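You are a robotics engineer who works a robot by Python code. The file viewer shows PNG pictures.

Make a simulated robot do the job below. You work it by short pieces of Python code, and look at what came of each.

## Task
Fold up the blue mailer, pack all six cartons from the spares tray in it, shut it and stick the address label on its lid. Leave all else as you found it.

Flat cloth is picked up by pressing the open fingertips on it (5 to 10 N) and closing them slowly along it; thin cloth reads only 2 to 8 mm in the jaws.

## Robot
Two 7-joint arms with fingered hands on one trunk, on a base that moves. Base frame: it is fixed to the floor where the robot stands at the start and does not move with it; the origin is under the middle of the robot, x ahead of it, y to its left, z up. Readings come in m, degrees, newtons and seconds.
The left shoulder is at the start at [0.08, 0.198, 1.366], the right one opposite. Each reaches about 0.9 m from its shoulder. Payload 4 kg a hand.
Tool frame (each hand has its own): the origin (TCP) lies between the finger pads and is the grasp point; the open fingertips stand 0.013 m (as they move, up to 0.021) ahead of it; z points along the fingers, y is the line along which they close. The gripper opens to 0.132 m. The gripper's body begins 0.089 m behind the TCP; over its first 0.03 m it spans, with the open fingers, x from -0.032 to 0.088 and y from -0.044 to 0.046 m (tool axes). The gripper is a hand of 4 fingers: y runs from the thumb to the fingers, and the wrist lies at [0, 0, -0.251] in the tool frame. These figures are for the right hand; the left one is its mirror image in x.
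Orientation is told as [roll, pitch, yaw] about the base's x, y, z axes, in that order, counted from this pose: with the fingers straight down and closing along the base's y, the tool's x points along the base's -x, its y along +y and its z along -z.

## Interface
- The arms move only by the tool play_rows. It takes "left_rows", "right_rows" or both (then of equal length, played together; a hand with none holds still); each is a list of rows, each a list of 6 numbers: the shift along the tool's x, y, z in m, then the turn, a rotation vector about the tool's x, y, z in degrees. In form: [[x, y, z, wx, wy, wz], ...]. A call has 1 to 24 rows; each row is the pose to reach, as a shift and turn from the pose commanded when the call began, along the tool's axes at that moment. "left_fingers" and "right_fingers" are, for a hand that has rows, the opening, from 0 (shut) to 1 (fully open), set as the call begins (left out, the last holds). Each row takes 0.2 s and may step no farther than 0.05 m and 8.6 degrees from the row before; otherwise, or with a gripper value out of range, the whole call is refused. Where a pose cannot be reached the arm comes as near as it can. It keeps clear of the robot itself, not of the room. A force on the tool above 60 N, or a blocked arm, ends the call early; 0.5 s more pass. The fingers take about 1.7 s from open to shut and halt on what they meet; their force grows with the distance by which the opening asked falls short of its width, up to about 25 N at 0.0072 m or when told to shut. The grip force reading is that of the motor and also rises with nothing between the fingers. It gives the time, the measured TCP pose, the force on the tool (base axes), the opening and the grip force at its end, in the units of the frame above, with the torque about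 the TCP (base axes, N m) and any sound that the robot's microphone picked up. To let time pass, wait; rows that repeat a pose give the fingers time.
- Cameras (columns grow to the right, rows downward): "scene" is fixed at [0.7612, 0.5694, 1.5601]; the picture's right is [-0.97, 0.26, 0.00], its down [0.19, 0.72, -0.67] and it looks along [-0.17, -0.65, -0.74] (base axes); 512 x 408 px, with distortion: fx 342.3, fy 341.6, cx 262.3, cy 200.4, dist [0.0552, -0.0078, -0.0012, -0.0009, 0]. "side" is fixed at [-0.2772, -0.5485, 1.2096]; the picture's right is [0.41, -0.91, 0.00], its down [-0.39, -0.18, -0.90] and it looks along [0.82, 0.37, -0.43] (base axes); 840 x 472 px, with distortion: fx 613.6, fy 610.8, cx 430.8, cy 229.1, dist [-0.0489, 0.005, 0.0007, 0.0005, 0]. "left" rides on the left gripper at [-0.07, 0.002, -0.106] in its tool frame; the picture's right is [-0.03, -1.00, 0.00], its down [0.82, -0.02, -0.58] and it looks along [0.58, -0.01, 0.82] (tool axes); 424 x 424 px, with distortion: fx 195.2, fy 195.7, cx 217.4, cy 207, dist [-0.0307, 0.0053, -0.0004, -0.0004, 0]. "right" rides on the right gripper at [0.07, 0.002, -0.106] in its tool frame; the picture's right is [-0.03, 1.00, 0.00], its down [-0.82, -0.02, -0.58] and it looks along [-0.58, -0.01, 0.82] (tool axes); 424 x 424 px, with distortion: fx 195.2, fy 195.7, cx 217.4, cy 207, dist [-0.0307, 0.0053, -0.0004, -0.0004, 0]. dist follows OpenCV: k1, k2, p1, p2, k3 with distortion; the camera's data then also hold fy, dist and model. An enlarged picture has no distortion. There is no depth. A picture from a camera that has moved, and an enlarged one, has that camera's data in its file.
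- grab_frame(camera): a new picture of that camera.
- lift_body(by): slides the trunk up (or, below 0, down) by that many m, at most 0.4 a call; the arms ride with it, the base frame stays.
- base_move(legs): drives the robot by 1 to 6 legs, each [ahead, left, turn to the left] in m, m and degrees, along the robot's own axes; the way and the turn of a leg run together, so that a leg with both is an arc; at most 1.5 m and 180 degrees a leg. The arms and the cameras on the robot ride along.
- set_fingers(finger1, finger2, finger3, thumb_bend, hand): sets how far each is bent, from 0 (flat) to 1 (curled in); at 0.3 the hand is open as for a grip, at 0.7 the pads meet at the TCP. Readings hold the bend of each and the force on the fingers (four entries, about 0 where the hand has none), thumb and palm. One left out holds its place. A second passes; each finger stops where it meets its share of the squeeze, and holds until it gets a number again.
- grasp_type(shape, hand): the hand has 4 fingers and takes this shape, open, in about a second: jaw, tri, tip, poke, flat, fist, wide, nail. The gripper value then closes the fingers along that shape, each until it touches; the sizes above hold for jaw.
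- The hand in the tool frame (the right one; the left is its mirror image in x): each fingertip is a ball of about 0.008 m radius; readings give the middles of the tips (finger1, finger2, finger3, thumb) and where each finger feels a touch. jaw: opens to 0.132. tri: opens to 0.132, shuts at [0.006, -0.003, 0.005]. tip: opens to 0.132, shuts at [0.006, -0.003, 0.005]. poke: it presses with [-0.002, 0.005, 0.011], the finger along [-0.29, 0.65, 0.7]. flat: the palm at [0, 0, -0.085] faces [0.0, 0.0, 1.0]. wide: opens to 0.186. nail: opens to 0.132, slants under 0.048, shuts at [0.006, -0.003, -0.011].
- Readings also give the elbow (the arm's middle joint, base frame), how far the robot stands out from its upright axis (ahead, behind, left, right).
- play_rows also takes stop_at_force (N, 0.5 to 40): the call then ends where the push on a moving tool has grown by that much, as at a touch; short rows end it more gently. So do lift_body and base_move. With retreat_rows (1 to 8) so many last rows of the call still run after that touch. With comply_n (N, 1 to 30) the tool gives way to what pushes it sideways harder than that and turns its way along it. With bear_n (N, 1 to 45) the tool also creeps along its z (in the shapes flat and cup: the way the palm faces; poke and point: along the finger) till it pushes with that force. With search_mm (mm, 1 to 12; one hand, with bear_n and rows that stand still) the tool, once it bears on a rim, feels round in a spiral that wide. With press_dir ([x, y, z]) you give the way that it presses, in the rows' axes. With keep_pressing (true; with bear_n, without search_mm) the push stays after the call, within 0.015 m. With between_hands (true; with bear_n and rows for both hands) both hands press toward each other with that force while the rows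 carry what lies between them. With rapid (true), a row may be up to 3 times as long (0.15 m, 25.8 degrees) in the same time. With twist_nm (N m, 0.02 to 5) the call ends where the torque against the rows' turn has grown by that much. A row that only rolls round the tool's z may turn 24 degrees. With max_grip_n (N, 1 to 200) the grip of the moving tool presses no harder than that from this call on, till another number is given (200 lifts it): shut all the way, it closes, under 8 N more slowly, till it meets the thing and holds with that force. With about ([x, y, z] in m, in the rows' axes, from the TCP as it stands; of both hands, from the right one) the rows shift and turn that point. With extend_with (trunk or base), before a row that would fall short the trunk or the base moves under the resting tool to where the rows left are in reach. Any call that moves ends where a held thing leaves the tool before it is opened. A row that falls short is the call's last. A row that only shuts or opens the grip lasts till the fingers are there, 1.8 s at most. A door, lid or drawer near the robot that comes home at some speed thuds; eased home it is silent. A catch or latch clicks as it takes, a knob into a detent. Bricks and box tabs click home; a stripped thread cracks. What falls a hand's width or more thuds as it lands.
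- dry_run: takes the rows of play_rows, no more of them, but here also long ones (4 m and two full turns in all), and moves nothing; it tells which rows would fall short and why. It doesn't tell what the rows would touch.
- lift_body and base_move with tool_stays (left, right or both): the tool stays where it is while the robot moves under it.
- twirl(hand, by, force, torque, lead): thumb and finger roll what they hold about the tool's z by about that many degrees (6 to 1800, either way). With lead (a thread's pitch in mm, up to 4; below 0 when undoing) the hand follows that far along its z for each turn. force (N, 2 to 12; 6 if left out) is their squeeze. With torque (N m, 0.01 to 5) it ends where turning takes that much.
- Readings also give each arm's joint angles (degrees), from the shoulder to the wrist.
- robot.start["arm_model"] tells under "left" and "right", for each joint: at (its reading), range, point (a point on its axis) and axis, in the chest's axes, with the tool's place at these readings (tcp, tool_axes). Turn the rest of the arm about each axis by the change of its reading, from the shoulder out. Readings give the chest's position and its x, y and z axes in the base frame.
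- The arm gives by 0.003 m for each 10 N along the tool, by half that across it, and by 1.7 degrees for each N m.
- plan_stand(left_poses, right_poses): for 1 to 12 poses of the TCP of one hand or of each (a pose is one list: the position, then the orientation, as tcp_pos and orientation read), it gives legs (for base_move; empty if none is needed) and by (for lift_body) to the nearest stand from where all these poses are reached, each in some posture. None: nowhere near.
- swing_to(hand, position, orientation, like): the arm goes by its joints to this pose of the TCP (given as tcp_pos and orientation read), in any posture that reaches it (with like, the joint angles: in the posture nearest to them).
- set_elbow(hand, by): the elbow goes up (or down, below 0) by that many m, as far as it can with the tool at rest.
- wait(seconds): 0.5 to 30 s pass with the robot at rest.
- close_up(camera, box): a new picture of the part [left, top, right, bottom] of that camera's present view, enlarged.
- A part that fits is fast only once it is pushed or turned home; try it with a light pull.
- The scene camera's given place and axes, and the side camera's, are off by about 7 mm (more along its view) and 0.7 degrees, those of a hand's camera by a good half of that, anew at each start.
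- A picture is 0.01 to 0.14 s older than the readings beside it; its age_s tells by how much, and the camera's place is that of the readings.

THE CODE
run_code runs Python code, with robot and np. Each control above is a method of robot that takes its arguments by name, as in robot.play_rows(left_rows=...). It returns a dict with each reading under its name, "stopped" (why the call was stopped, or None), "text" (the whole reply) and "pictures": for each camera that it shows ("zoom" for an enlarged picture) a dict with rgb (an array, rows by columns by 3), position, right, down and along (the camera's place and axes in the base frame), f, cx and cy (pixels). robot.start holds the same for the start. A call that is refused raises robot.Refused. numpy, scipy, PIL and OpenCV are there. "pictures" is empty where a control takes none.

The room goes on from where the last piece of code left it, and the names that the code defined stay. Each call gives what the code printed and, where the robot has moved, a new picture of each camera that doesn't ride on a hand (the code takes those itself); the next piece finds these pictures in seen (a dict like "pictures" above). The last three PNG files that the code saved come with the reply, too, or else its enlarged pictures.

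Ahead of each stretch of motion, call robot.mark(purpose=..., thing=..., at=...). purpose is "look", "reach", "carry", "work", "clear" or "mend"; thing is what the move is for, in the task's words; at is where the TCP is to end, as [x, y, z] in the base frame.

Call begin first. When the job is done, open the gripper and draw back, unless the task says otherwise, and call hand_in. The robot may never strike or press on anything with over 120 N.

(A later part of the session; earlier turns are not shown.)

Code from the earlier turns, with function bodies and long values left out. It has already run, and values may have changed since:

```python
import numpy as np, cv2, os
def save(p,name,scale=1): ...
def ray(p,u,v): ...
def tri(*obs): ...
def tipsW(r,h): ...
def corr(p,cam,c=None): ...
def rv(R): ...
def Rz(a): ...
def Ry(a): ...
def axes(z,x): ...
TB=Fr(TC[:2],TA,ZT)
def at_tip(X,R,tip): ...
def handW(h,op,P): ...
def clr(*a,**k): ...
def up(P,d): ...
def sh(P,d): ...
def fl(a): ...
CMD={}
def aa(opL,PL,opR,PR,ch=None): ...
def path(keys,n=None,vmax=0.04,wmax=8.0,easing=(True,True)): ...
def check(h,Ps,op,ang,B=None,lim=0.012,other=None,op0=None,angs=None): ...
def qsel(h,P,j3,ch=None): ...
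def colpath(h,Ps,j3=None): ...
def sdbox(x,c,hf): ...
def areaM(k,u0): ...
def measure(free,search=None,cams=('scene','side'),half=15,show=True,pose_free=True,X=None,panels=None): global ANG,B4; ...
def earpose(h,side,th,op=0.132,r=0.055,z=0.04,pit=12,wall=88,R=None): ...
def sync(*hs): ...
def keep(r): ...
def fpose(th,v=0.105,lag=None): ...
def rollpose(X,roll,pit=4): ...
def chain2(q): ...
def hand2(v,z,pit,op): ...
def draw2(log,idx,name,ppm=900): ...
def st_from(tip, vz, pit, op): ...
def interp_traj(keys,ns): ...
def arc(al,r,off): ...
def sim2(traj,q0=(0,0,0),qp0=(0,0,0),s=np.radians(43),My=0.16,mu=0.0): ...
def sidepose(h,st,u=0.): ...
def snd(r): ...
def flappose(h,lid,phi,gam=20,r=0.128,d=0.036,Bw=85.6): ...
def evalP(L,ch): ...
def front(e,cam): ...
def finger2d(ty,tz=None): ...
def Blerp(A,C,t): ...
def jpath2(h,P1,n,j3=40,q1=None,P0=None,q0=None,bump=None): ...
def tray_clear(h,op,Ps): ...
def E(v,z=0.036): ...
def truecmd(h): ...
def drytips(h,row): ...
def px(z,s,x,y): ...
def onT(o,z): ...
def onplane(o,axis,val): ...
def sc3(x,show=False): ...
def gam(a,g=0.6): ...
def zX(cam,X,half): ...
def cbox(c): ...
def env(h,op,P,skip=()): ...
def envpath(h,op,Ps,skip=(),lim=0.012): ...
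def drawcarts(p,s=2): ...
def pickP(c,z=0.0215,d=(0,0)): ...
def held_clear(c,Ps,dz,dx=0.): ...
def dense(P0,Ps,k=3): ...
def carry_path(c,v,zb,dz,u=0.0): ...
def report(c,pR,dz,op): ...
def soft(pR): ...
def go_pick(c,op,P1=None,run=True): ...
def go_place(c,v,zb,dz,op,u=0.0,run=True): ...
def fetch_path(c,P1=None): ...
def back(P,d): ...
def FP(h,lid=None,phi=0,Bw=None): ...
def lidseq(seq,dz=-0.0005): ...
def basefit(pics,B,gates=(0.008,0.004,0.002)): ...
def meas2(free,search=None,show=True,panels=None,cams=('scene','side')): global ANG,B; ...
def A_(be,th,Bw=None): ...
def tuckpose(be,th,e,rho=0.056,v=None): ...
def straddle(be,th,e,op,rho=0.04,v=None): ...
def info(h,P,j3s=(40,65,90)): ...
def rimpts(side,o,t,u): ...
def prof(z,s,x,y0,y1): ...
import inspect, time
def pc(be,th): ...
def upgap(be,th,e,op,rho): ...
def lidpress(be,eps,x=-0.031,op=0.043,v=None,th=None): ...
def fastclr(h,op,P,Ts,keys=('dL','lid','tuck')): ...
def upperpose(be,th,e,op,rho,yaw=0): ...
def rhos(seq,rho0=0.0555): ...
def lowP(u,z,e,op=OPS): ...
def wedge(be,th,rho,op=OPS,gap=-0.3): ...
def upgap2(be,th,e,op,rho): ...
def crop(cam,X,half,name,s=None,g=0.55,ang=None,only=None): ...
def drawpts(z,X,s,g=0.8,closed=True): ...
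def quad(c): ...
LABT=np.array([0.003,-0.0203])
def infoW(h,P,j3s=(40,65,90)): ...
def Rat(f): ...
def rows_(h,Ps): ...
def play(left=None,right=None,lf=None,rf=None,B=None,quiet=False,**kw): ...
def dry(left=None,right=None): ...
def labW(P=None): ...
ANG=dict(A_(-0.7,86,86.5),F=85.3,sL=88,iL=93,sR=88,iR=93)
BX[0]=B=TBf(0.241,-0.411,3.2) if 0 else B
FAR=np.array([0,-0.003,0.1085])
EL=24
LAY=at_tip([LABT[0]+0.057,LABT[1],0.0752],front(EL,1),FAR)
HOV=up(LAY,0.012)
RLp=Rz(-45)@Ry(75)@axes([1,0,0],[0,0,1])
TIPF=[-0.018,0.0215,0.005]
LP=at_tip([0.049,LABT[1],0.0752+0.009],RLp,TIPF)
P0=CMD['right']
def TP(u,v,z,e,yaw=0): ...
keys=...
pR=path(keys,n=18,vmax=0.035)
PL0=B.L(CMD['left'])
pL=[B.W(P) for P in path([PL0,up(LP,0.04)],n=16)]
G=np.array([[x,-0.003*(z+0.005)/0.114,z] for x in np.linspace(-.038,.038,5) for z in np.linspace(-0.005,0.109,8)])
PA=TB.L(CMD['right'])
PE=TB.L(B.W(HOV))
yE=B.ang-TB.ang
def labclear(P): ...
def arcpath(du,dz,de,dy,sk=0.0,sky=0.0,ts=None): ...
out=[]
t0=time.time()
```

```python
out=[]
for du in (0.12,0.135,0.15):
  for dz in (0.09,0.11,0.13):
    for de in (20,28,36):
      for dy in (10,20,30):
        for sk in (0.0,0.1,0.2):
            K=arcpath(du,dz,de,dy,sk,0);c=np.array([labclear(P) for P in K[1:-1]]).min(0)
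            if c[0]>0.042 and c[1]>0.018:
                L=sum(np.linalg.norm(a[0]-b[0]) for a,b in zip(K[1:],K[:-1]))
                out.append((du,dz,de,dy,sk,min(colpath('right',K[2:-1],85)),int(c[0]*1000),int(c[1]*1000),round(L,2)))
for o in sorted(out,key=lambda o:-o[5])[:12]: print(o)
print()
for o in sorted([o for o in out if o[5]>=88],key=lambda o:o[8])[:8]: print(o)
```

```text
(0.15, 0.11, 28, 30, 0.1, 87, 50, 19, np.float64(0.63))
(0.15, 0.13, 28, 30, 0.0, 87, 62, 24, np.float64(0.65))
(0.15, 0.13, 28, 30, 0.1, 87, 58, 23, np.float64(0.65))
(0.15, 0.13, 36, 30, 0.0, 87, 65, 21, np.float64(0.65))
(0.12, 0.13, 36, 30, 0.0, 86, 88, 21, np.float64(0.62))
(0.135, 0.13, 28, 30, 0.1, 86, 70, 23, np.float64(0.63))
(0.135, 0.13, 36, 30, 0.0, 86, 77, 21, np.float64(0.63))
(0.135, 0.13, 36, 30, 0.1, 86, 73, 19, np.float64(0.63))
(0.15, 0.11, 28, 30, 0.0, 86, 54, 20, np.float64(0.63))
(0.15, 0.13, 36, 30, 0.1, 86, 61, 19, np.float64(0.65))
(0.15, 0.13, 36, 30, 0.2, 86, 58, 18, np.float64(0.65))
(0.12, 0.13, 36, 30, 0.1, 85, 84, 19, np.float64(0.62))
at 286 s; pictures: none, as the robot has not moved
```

```python
K=arcpath(0.12,0.12,34,30,0.0,0)
pR=path(K,n=23,vmax=0.035)
pL=[B.W(P) for P in path([PL0,sh(up(LP,0.055),[0,0.02,0]),up(LP,0.036)],n=23)]
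check('right',pR,0.0,ANG,other=(0.027,pL));print(envpath('right',0.0,pR,lim=0.03,skip=()));print(colpath('right',pR,70),colpath('right',pR,85),colpath('right',pR,100))
print([qsel('right',P,80).round().astype(int).tolist() for P in pR[::2]])
check('left',pL,0.027,ANG)
for i,P in enumerate(pR):
    X=P[0]+G@P[1].T;S,r_,N=handW('left',0.027,pL[min(i,len(pL)-1)]);c=labclear(P)
    print(i,(TB.L(P)[0]*1000).round(),'card',round(c[0]*1000),'box/printer',round(c[1]*1000),'left',round((np.linalg.norm(X[:,None]-S,axis=-1)-r_).min()*1000),aa(0.027,pL[i],0.0,P))
dry(pL,pR)
```

```text
right 23 rows; step [0.029 5.802] margin 39 (22, array([-36., -27.,  37.,  97., -22., -60.,  56.])) 
   clear {} 
   arms (24, 'f-1+1.0', 'f+1+1.2', 19)
{'printer': (np.float64(20.5), 0), 'label': (np.float64(-5.0), 0)}
[110, 106, 100, 97, 95, 96, 101, 110, 119, 130, 138, 143, 142, 135, 125, 113, 102, 97, 100, 112, 129, 140, 146] [109, 102, 95, 90, 87, 85, 87, 94, 102, 113, 121, 126, 125, 118, 106, 95, 87, 87, 96, 112, 132, 144, 151] [110, 103, 94, 87, 82, 80, 81, 86, 95, 104, 114, 118, 117, 110, 98, 87, 80, 83, 95, 114, 134, 147, 153]
[[64, -33, 80, 21, 121, -79, -92], [60, -38, 80, 39, 106, -77, -74], [53, -36, 80, 51, 92, -81, -54], [44, -29, 81, 54, 83, -90, -37], [35, -19, 79, 54, 77, -100, -24], [26, -13, 80, 49, 71, -106, -15], [17, -12, 80, 50, 65, -106, -8], [9, -19, 81, 56, 56, -98, -4], [0, -31, 80, 66, 43, -83, 1], [-11, -43, 80, 71, 22, -62, 11], [-27, -51, 81, 68, -15, -47, 42], [-36, -50, 81, 63, -35, -48, 66]]
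left 23 rows; step [0.01 0.26] margin 26 (0, array([   1.,  -10.,   69.,   61.,   63., -134.,  -80.])) 
   clear {} 
   arms (999,)
0 [ 124. -913.  107.] card 177 box/printer 25 left 553 (220, 'arm0', 'arm0')
1 [ 134. -903.  123.] card 172 box/printer 35 left 534 (224, 'arm0', 'arm0')
2 [ 149. -887.  142.] card 165 box/printer 47 left 507 (222, 'arm0', 'arm0')
3 [ 164. -870.  160.] card 157 box/printer 58 left 478 (226, 'arm0', 'arm0')
4 [ 181. -852.  176.] card 147 box/printer 70 left 449 (234, 'arm0', 'arm0')
5 [ 197. -834.  190.] card 138 box/printer 84 left 419 (245, 'arm0', 'arm0')
6 [ 213. -813.  203.] card 130 box/printer 101 left 390 (258, 'arm0', 'arm0')
7 [ 229. -792.  215.] card 121 box/printer 121 left 359 (263, 'arm0', 'arm0')
8 [ 244. -769.  224.] card 113 box/printer 142 left 329 (265, 'arm0', 'arm0')
9 [ 258. -745.  231.] card 106 box/printer 145 left 297 (265, 'arm0', 'arm0')
10 [ 269. -718.  235.] card 99 box/printer 130 left 264 (265, 'arm0', 'arm0')
11 [ 277. -691.  235.] card 93 box/printer 108 left 230 (265, 'arm0', 'arm0')
12 [ 282. -662.  232.] card 89 box/printer 87 left 195 (233, 'f+1+1.0', 'f+1+1.3')
13 [ 282. -634.  226.] card 86 box/printer 70 left 160 (196, 'f+1+1.0', 'f+1+1.3')
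14 [ 278. -607.  218.] card 84 box/printer 59 left 127 (159, 'f+1+1.0', 'f+1+1.3')
15 [ 272. -580.  208.] card 84 box/printer 51 left 94 (123, 'f+1+1.0', 'f+1+1.3')
16 [ 263. -555.  197.] card 86 box/printer 44 left 64 (89, 'f+1+1.0', 'f+1+1.2')
17 [ 252. -531.  186.] card 94 box/printer 36 left 39 (59, 'f+1+1.0', 'f+1+1.2')
18 [ 240. -508.  174.] card 105 box/printer 29 left 28 (39, 'f+1+1.0', 'f+1+1.2')
19 [ 227. -485.  161.] card 118 box/printer 23 left 13 (24, 'f-1+1.0', 'f+1+1.2')
20 [ 213. -462.  149.] card 133 box/printer 17 left 14 (25, 'f-1+1.0', 'f+1+1.2')
21 [ 205. -448.  141.] card 143 box/printer 13 left 17 (35, 'f-1+1.0', 'f-1+1.2')
22 [ 200. -441.  137.] card 148 box/printer 11 left 18 (38, 'f-1+1.0', 'f-1+1.2')
DRY: every row is in reach
at 286 s; pictures: scene, side
```

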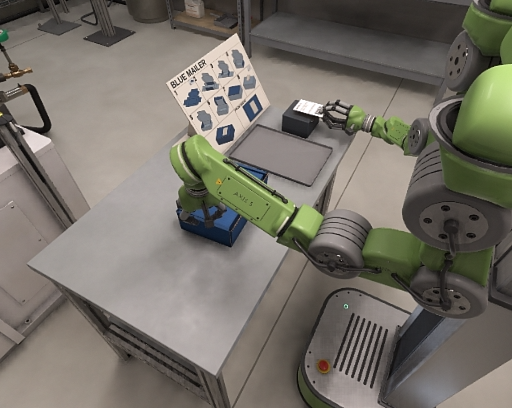

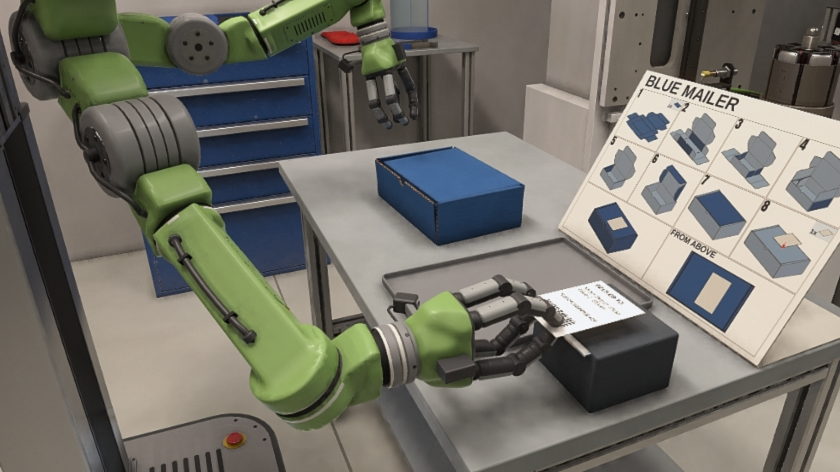

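```python
print(aa(0.027,B.W(LP),0.0,B.W(LAY)),aa(0.027,B.W(LP),0.016,B.W(LAY)))
PE=TB.L(B.W(up(LAY,0.015)));K=arcpath(0.12,0.12,34,30,0.0,0);pR=path(K,n=23,vmax=0.035)
pL=[B.W(P) for P in path([PL0,sh(LP,[-0.005,0.05,0.045])],n=23)]
check('right',pR,0.0,ANG,other=(0.027,pL));dry(pL,pR)
robot.mark(purpose='carry',thing='address label',at=fl(pR[-1][0]))
r=play(pL,pR)
LAB1=np.array([[0.038,-0.003,0.1085],[-0.038,-0.003,0.1085],[0.038,0,-0.0055],[-0.038,0,-0.0055]])
def labW(P=None): P=P or CMD['right'];return P[0]+LAB1@P[1].T
ZS=zX('side',labW(),30);save(drawpts(ZS,labW(),1.5),'a1.png')
ZL=zX('left',labW(),25);save(drawpts(ZL,labW(),2.2),'a2.png')
p=corr(robot.grab_frame(camera='right')['pictures']['right'],'right');save(drawpts(p,labW(),2),'a3.png')
```

```text
(34, 'f-1+1.0', 'f-1+1.3') (31, 'f-1+1.0', 'f-1+1.3')
right 23 rows; step [0.029 5.791] margin 38 (22, array([-36., -28.,  39.,  96., -22., -60.,  56.])) 
   clear {} 
   arms (37, 'f-1+1.0', 'f+1+1.1', 21)
DRY: every row is in reach
L [ 70.9  34.3 138.7] z [ 0.18 -0.19 -0.97] F [ 0.5 -1.  -0.4] M [-0.01  0.   -0.02] op 0.0268 grip 0.1 ff [0.0, 0.0, 0.0, 0.1, 0.0, 0.0] q [ -11   20   61   24   44 -112  -83]
R [-37.7 -19.1 139.1] z [ 0.91  0.01 -0.41] F [-0.4 -0.6  0.1] M [0.   0.01 0.  ] op 0.0 grip 10.3 ff [7.8, 9.1, 9.2, 0.1, 7.5, 0.0] q [-36 -48  76  68 -31 -50  63]
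t 291.5 chest z 1.2521
at 292 s; pictures: scene, side, a1.png, a2.png, a3.png
```

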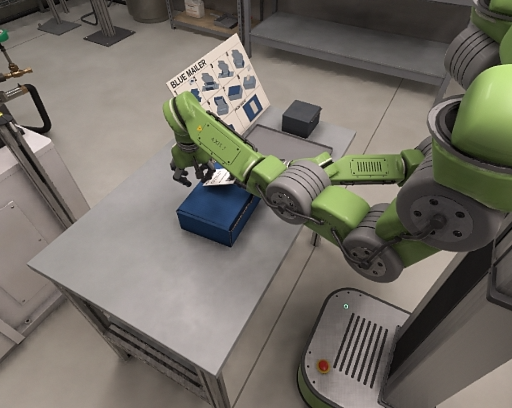

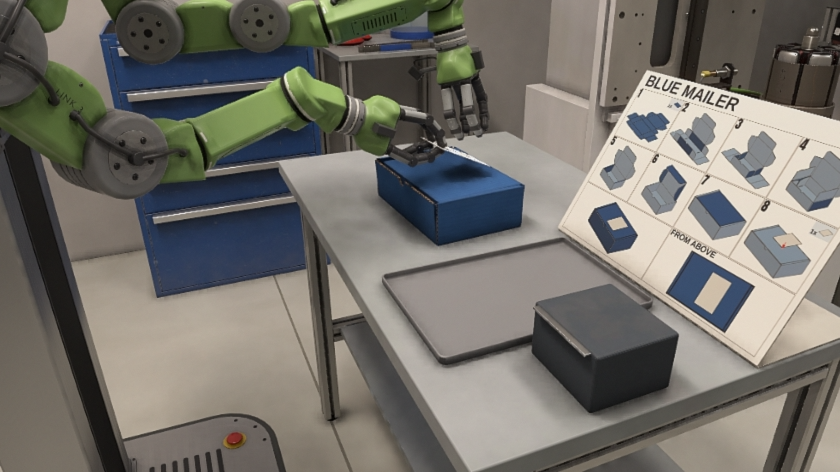

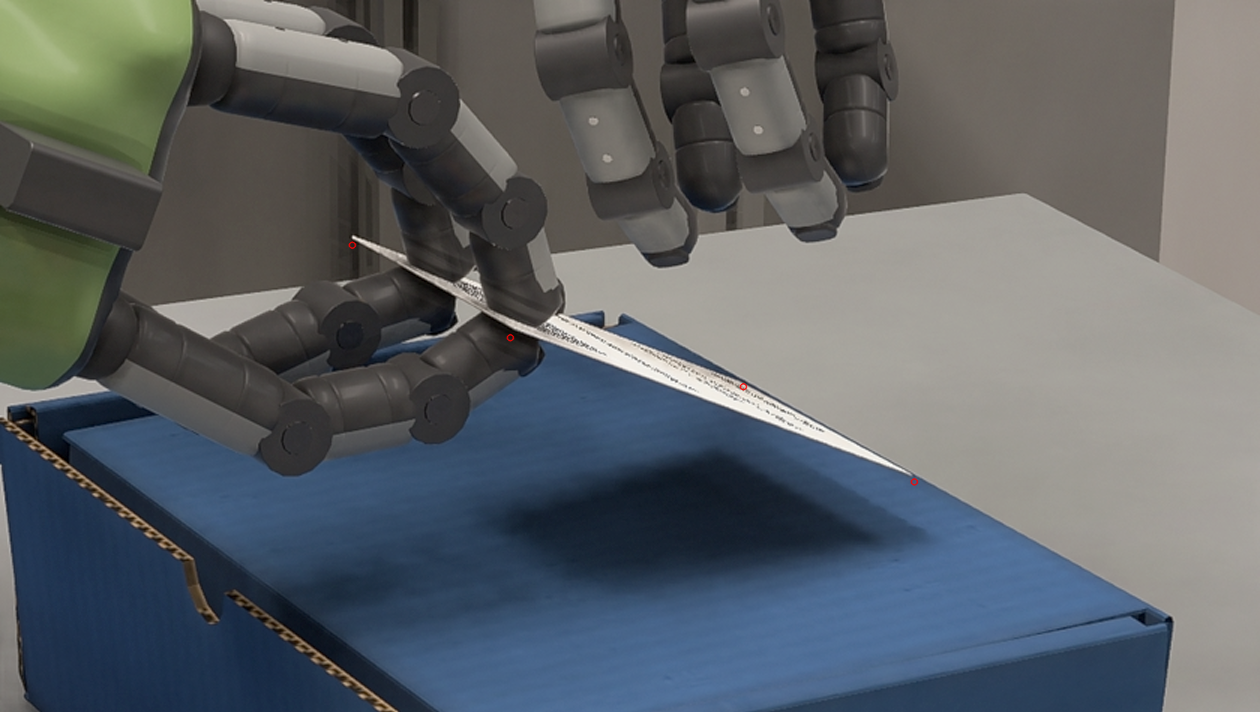

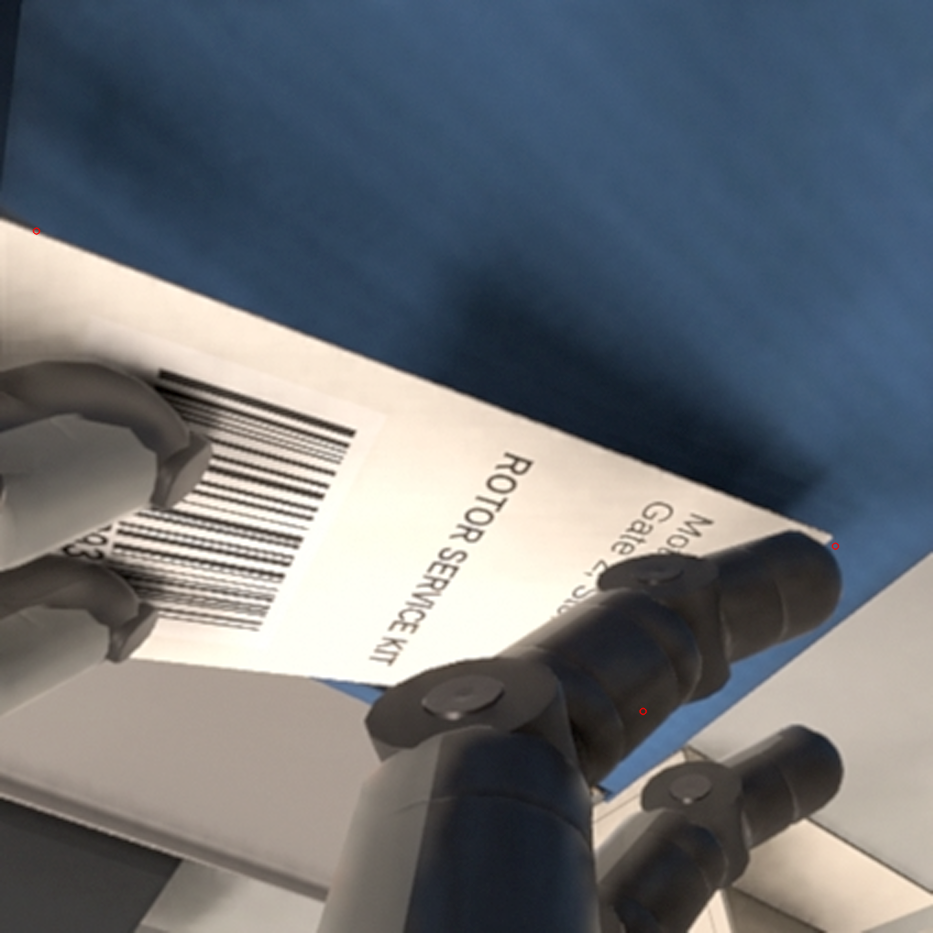

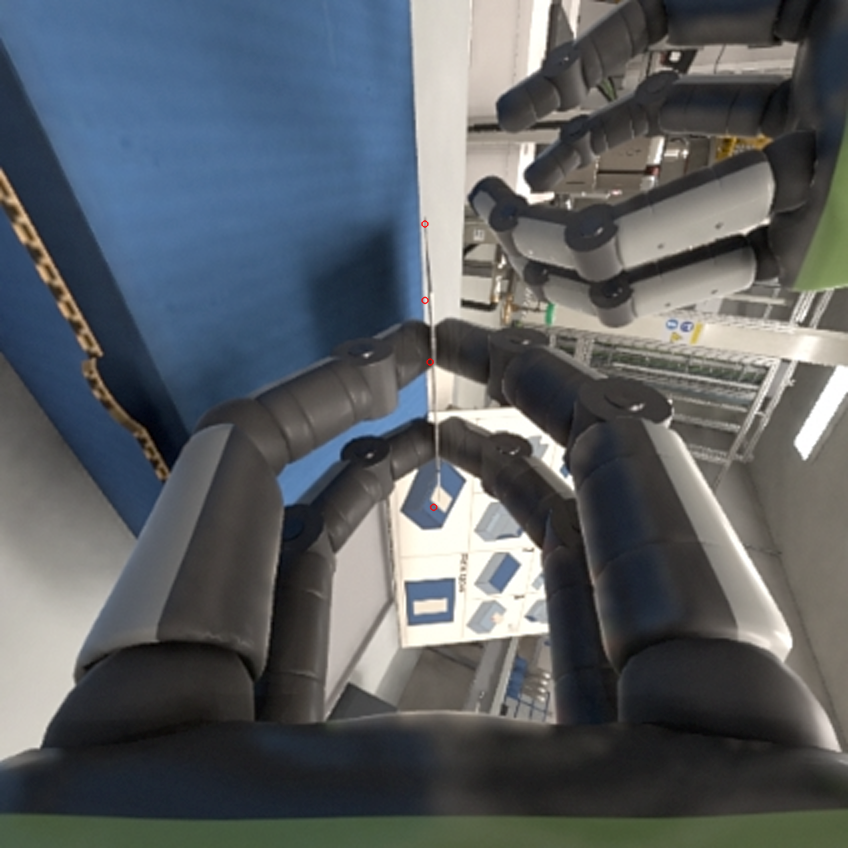

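```python
ZC=zX('scene',labW(),22);save(drawpts(ZC,labW(),2.2),'a1.png')
print(ZC['rgb'].shape)
```

```text
(410, 512, 3)
at 292 s; pictures: a1.png
```

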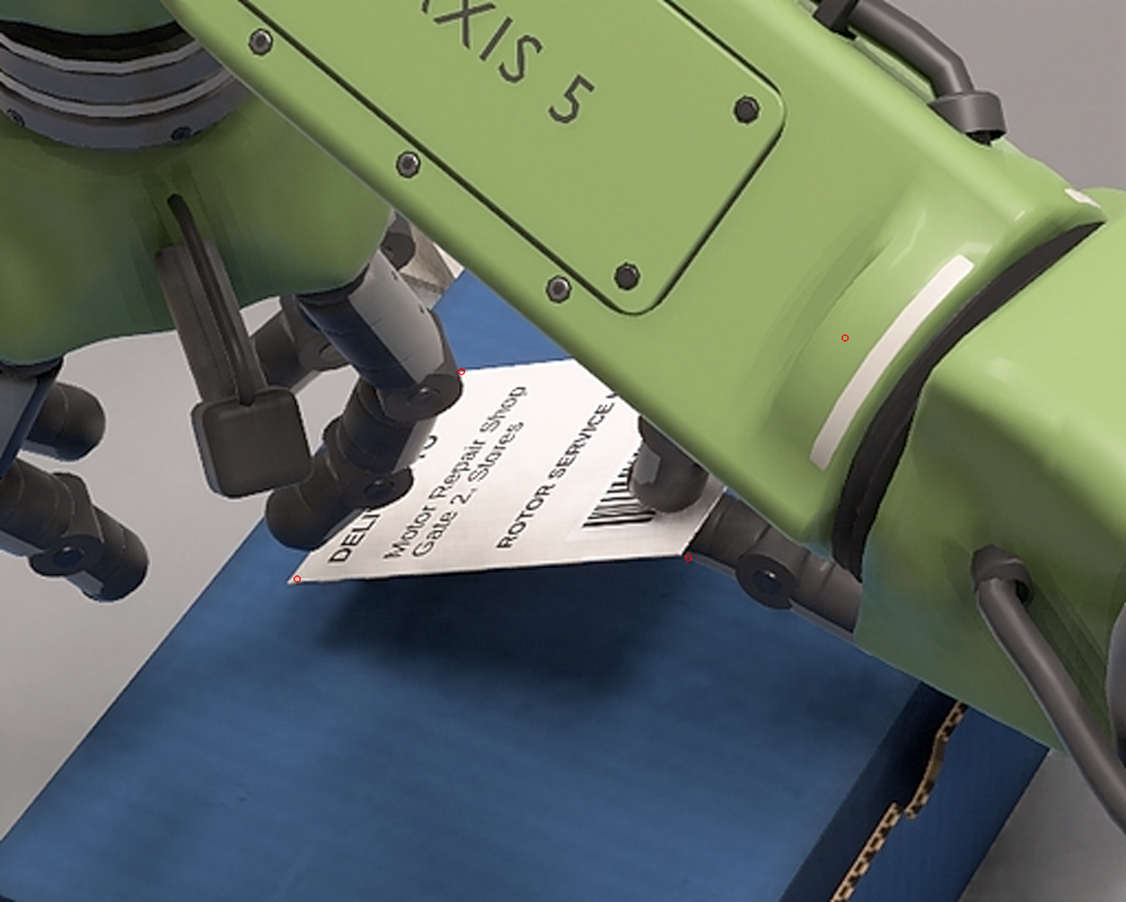

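```python
X,e=tri(px(ZC,2.2,286,584),px(ZL,2.2,833,537));print('far-left',(B.l(X)*1000).round(1),np.round(e,4))
X2,e=tri(px(ZC,2.2,684,553),px(ZS,1.5,351,236));print('near-left',(B.l(X2)*1000).round(1),np.round(e,4),np.linalg.norm(X-X2))
print((B.l(labW())*1000).round(1))
o,d=ray(*px(ZS,1.5,913,475));t=(X[2]-o[2])/d[2];print('far-right at same z',(B.l(o+t*d)*1000).round(1))
```

```text
far-left [57.6 22.2 93.8] [0.0016 0.0016]
near-left [-42.7  18.5 140.9] [0.0001 0.0001] 0.11090774740930034
[[ 59.9  17.6  90. ]
 [ 59.9 -58.4  90. ]
 [-43.1  17.6 139.1]
 [-43.1 -58.4 139.1]]
far-right at same z [ 56.1 -63.7  93.8]
at 292 s; pictures: none, as the robot has not moved
```

```python
T1=sh(LAY,[-0.001,-0.001,-0.002]);T2=sh(T1,[-0.0018,0,-0.004])
PR0=B.L(CMD['right']);PL0=B.L(CMD['left'])
pR=[B.W(P) for P in path([PR0,T1,T2],n=6)]
pL=[B.W(P) for P in path([PL0,sh(LP,[0,0.008,0.024]),up(LP,0.005)],n=7)]
check('right',pR,0.0,ANG,lim=0.02,other=(0.027,pL));dry(pL,pR)
robot.mark(purpose='carry',thing='address label',at=fl(pR[-1][0]))
r=play(pL,pR)
TG=B.w(np.array([[LABT[0]+a*0.057,LABT[1]+b*0.038,0.0752] for a,b in ((1,1),(1,-1),(-1,1),(-1,-1))]))
def views():
    global ZS,ZL,ZC
    X=np.vstack([TG,TG+[0,0,0.04]])
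    ZS=zX('side',X,22);save(drawpts(ZS,TG,1.5),'a1.png')
    ZC=zX('scene',X,18);save(drawpts(ZC,TG,2.2),'a2.png')
    p=corr(robot.grab_frame(camera='left')['pictures']['left'],'left');save(drawpts(p,TG,2),'a3.png')
views();print((B.l(tipsW(r,'left'))*1000).round(1))
```

```text
right 6 rows; step [0.005 0.001] margin 38 (3, array([-36., -28.,  39.,  93., -24., -57.,  58.])) 
   clear {'F': (13.0, 'f+1-1.1', 5), 'lid': (12.4, 'f+1-1.1', 5), 'tuck': (14.4, 'f+1-1.1', 5)} 
   arms (38, 'f-1+1.0', 'f+1+1.1', 0)
DRY: every row is in reach
L [ 76.5 -15.1  99.5] z [ 0.18 -0.19 -0.97] F [-1.1  0.9  0.7] M [0.01 0.06 0.01] op 0.0269 grip 0.2 ff [1.3, 0.1, 0.0, 0.0, 0.1, 0.0] q [ -16   26   50   22   38 -102  -83]
R [-40.5 -20.2 116.9] z [ 0.91  0.01 -0.41] F [-0.5  0.2 -0.5] M [ 0.   -0.04  0.01] op 0.0 grip 9.8 ff [7.7, 9.2, 9.2, 0.0, 7.7, 0.1] q [-36 -47  73  67 -34 -48  65]
t 293.2 chest z 1.2522
[[ 50.9 -17.9  90.1]
 [ 74.6 -43.   99.5]
 [103.7 -12.9  99.4]
 [ 79.9  10.8  90.1]]
at 293 s; pictures: scene, side, a1.png, a2.png, a3.png
```

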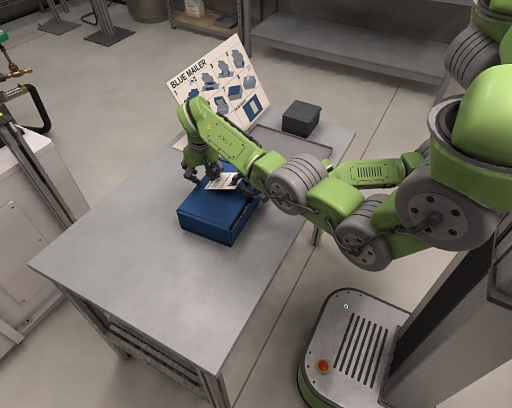

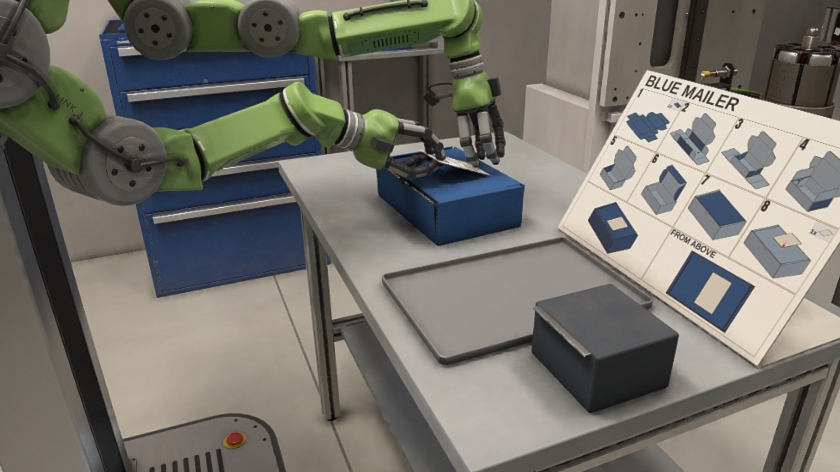

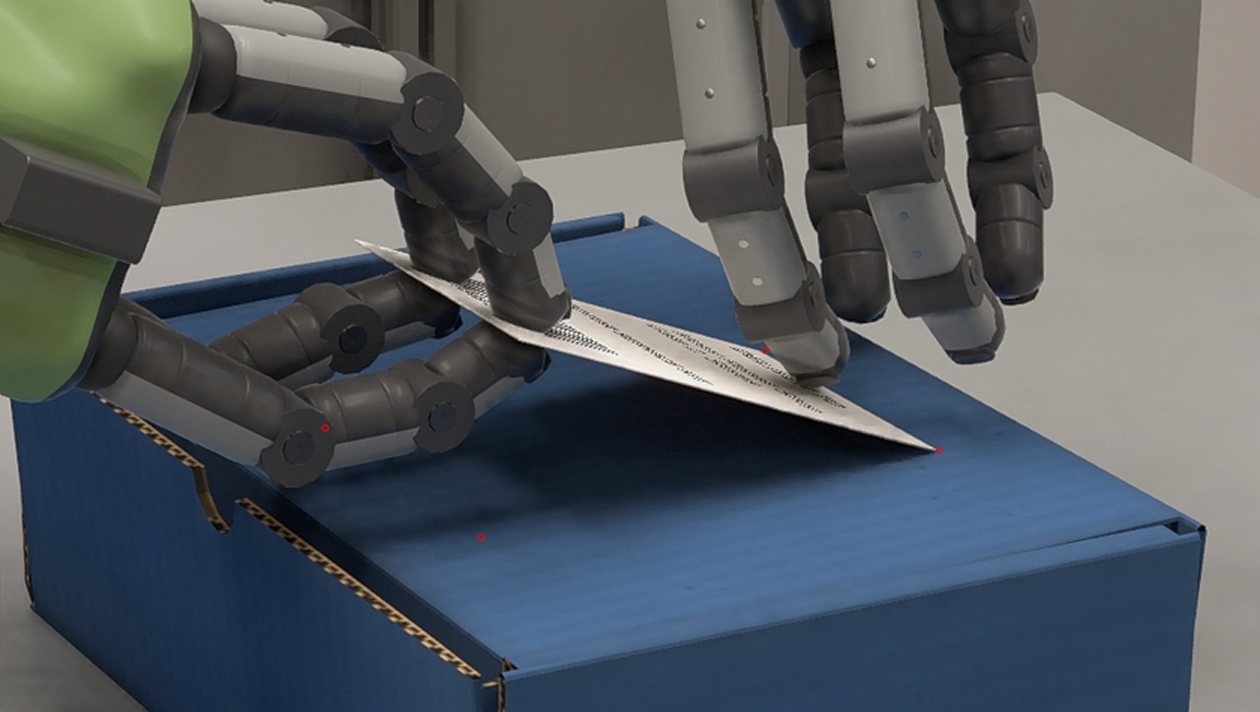

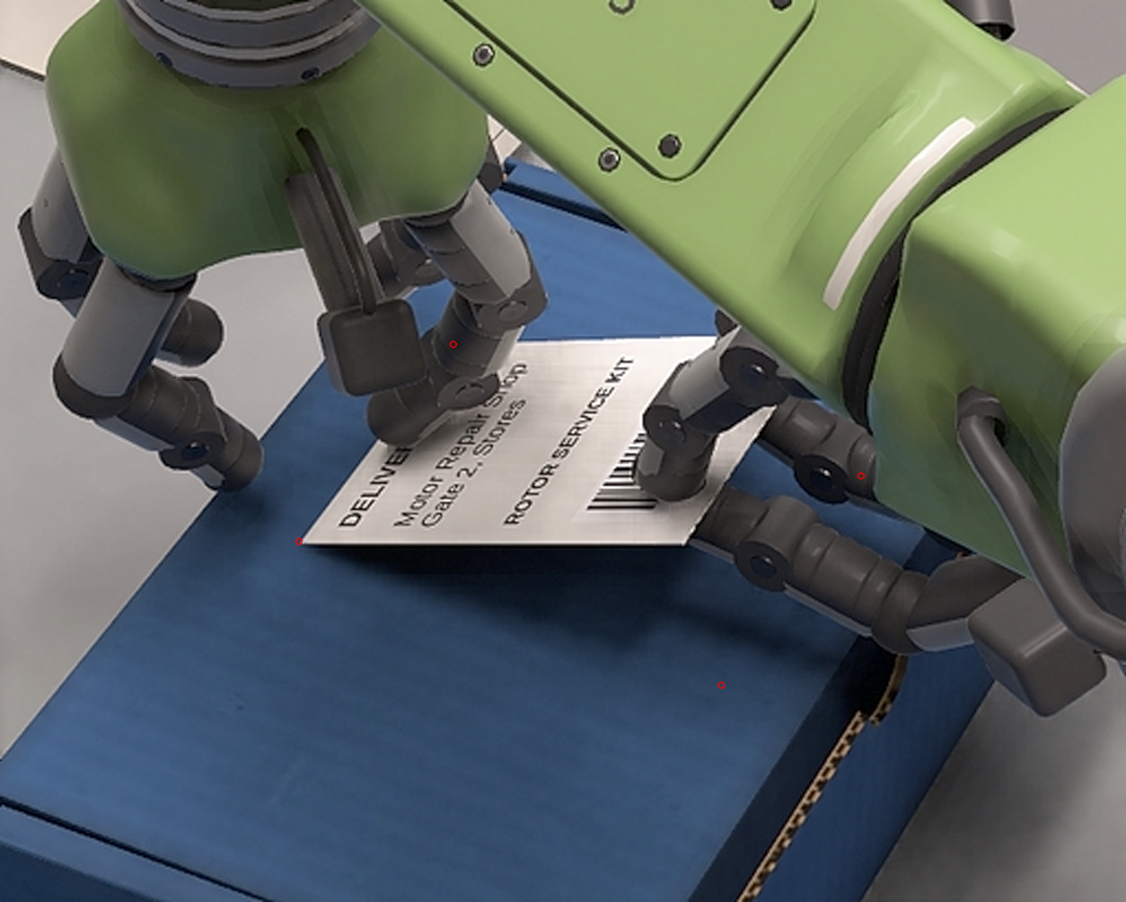

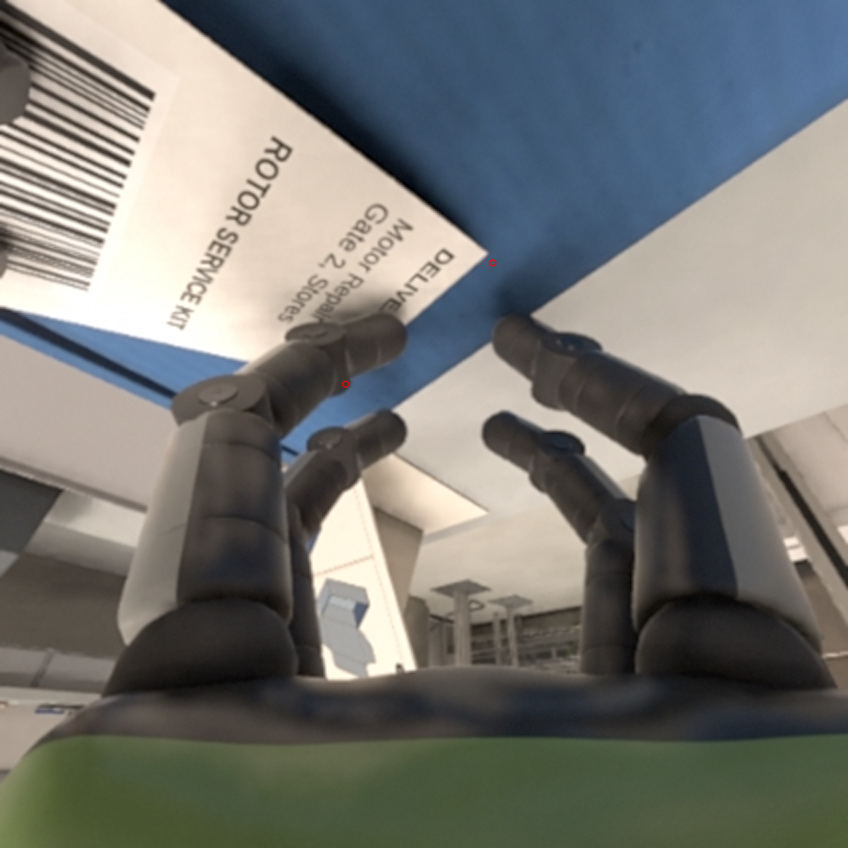

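```python
PL0=B.L(CMD['left']);Ph=B.W(sh(PL0,[0,0,-0.002]))
robot.mark(purpose='work',thing='address label',at=fl(Ph[0]-[0,0,0.003]))
r=play([Ph]*3,None,bear_n=5,press_dir=fl(CMD['left'][1].T@np.array([0,0,-1.])),keep_pressing=True)
views();print((B.l(tipsW(r,'left'))*1000).round(1),r['left_touch'],r['right_touch'])
```

```text
L [ 76.  -17.6  97.6] z [ 0.18 -0.19 -0.97] F [ 1.1 -0.   6.6] M [-0.    0.11  0.01] op 0.027 grip 0.1 ff [5.4, 0.1, 0.0, 0.1, 0.0, 0.0] q [ -16   26   50   22   38 -102  -84]
R [-40.6 -20.2 116.9] z [ 0.91  0.01 -0.41] F [1.  0.7 0.3] M [ 0.03 -0.02 -0.01] op 0.0 grip 10.4 ff [7.5, 9.2, 9.2, 0.1, 7.7, 0.0] q [-36 -47  73  67 -34 -48  65]
t 294.1 chest z 1.2517
[[ 51.3 -19.7  87.6]
 [ 74.1 -45.5  97.7]
 [103.3 -15.4  97.5]
 [ 79.4   8.3  88.1]] [[-0.023, 0.0179, 0.0139], None, None, None] [[0.0177, -0.0002, 0.0043], [-0.0191, 0.0, 0.0046], [-0.0178, -0.0003, 0.0053], [0.0188, -0.0008, 0.0035]]
at 294 s; pictures: scene, side, a1.png, a2.png, a3.png
```

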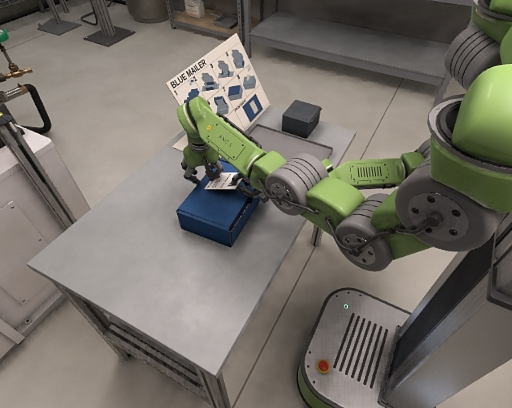

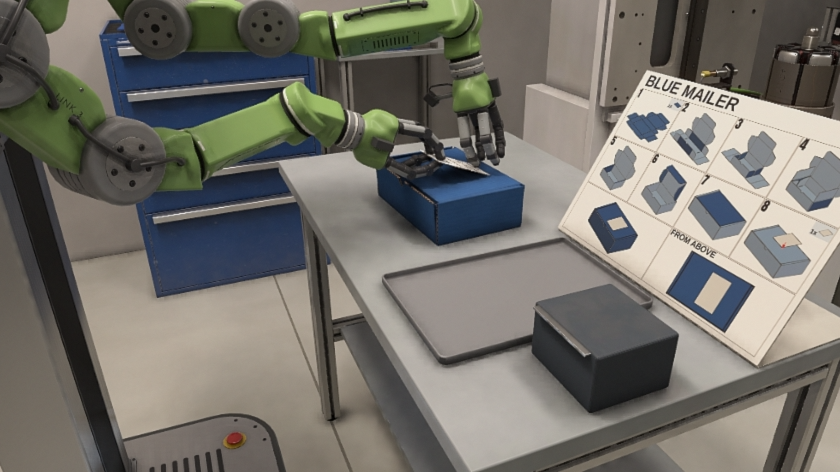

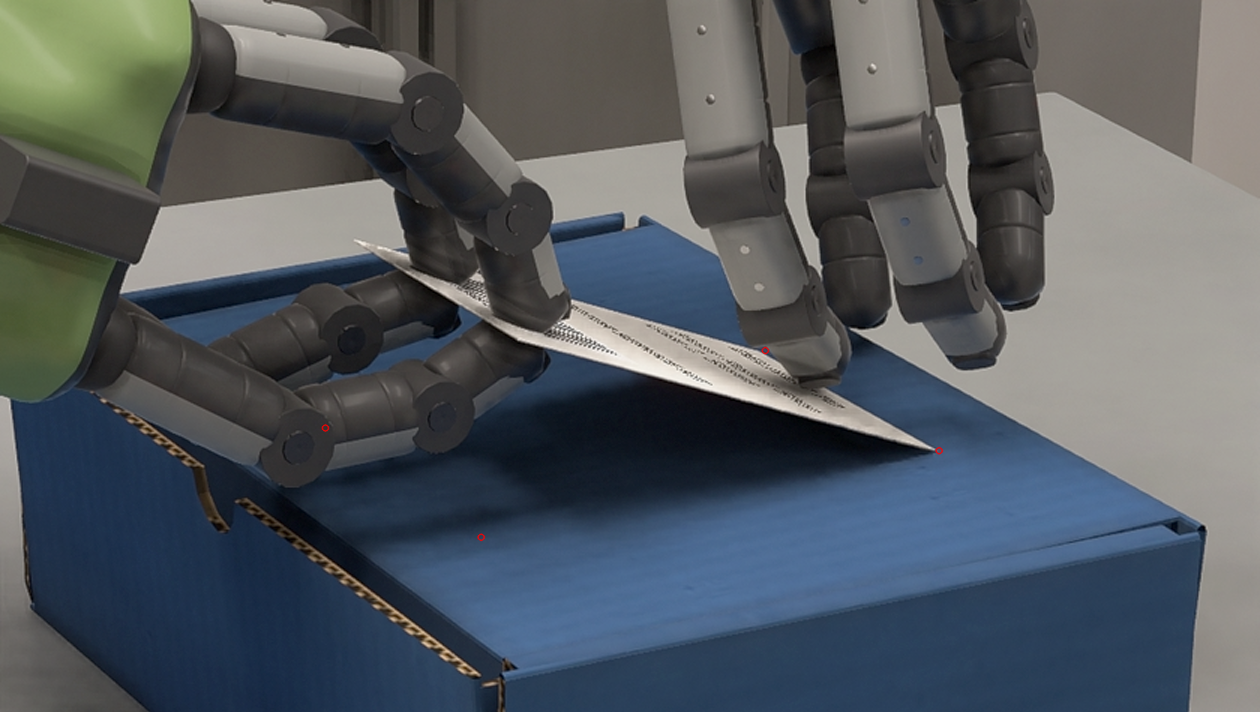

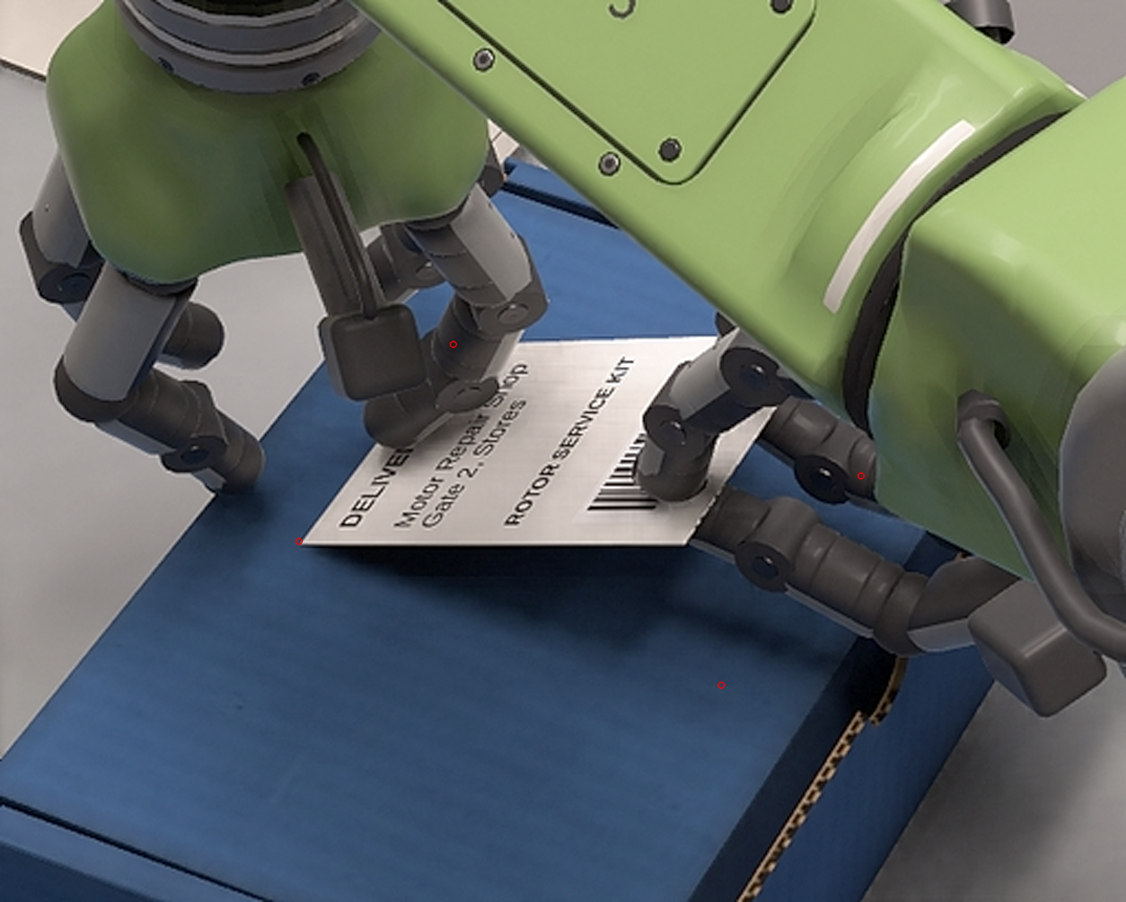

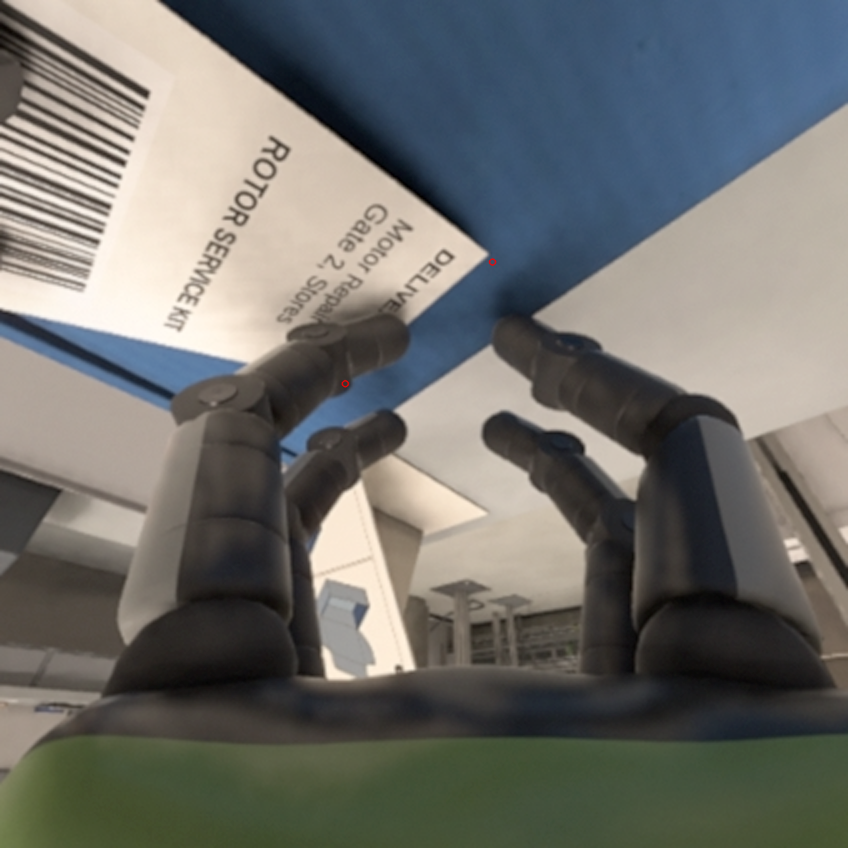

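```python
PR0=B.L(CMD['right']);print(PR0[0])
for park in [((-0.125,-0.10,0.155),35),((-0.12,-0.13,0.16),40),((-0.135,-0.06,0.15),30)]:
    kR=[PR0,sh(PR0,[-0.012,0,0.004]),sh(PR0,[-0.04,-0.002,0.008]),(np.array(park[0]),front(park[1],1))]
    pR=[B.W(P) for P in path(kR,n=9,vmax=0.03)]
    print([(B.L(P)[0]*1000).round().tolist() for P in pR]);check('right',pR,0.014,ANG,other=(0.027,CMD['left']));print(colpath('right',pR,80))
    LE=at_tip([-0.05,LABT[1],0.084],RLp,TIPF);print(aa(0.027,B.W(LE),0.03,pR[-1]))
```

```text
[-0.0408 -0.0213  0.1166]
[[-48.0, -21.0, 119.0], [-63.0, -22.0, 122.0], [-82.0, -24.0, 125.0], [-99.0, -32.0, 131.0], [-111.0, -46.0, 137.0], [-119.0, -63.0, 143.0], [-124.0, -82.0, 149.0], [-125.0, -94.0, 153.0], [-125.0, -100.0, 155.0]]
right 9 rows; step [0.02  2.561] margin 23 (8, array([-26., -43.,  39., 120.,   2., -76.,  43.])) 
   clear {'F': (10.9, 'f+1-1.1', 0), 'lid': (9.9, 'f-1-1.1', 0), 'tuck': (11.5, 'f+1-1.1', 0)} 
   arms (42, 'f-1+1.0', 'f-1+1.3', 0)
[152, 150, 148, 148, 146, 141, 134, 128, 125]
(49, 'f+1+1.0', 'f+1+1.3')
[[-50.0, -21.0, 120.0], [-67.0, -22.0, 123.0], [-89.0, -27.0, 128.0], [-103.0, -43.0, 135.0], [-112.0, -64.0, 142.0], [-117.0, -86.0, 148.0], [-119.0, -108.0, 154.0], [-120.0, -122.0, 158.0], [-120.0, -130.0, 160.0]]
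right 9 rows; step [0.023 3.682] margin 23 (7, array([-18., -37.,  35., 124.,  14., -86.,  38.])) 
   clear {'F': (11.1, 'f+1-1.1', 0), 'lid': (10.3, 'f-1-1.1', 0), 'tuck': (11.9, 'f+1-1.1', 0)} 
   arms (43, 'f-1+1.0', 'f-1+1.3', 0)
[153, 150, 148, 145, 139, 130, 120, 113, 109]
(64, 'f+1+1.0', 'f+1+1.3')
[[-47.0, -21.0, 119.0], [-58.0, -21.0, 122.0], [-74.0, -22.0, 123.0], [-89.0, -25.0, 127.0], [-103.0, -31.0, 131.0], [-116.0, -39.0, 137.0], [-126.0, -49.0, 143.0], [-132.0, -56.0, 148.0], [-135.0, -60.0, 150.0]]
right 9 rows; step [0.016 1.549] margin 25 (6, array([-40., -41.,  37., 115., -17., -71.,  60.])) 
   clear {'F': (10.5, 'f-1-1.1', 0), 'lid': (9.4, 'f-1-1.1', 0), 'tuck': (11.2, 'f+1-1.1', 0)} 
   arms (40, 'f-1+1.0', 'f-1+1.3', 0)
[151, 151, 149, 148, 149, 150, 150, 150, 149]
(32, 'palm', 'f+1+1.2')
at 294 s; pictures: none, as the robot has not moved
```

```python
kR=[PR0,sh(PR0,[-0.012,0,0.004]),sh(PR0,[-0.04,-0.002,0.008]),(np.array([-0.12,-0.13,0.16]),front(40,1))]
pR=[B.W(sh(PR0,[0,0,0.001]))]+[B.W(P) for P in path(kR,n=10,vmax=0.03)]
dry(None,pR)
robot.mark(purpose='clear',thing='address label',at=fl(pR[-1][0]))
r=play(None,pR,rf=0.014,max_grip_n=200)
views();print((B.l(tipsW(r,'left'))*1000).round(1),r['left_touch'],r['right_touch'])
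```

```text
DRY: every row is in reach
L [ 74.8 -15.7  95.3] z [ 0.18 -0.18 -0.97] F [-0.9  0.3  5.1] M [0.08 0.05 0.03] op 0.0255 grip 0.1 ff [1.2, 0.1, 0.1, 0.0, 3.8, 0.0] q [ -16   26   50   22   38 -101  -84]
R [-120.4 -130.2  159. ] z [ 0.77  0.   -0.64] F [-0.1 -0.8  0.2] M [-0.01  0.   -0.03] op 0.0135 grip 0.1 ff [0.1, 0.0, 0.1, 0.0, 0.0, 0.0] q [-16 -68  77  98   8 -68  33]
t 298.4 chest z 1.2529
Traceback (most recent call last):
  File "code213", line 6, in <module>
    views();print((B.l(tipsW(r,'left'))*1000).round(1),r['left_touch'],r['right_touch'])
                                                                       ~^^^^^^^^^^^^^^^
KeyError: 'right_touch'
at 298 s; pictures: scene, side, a1.png, a2.png, a3.png
```

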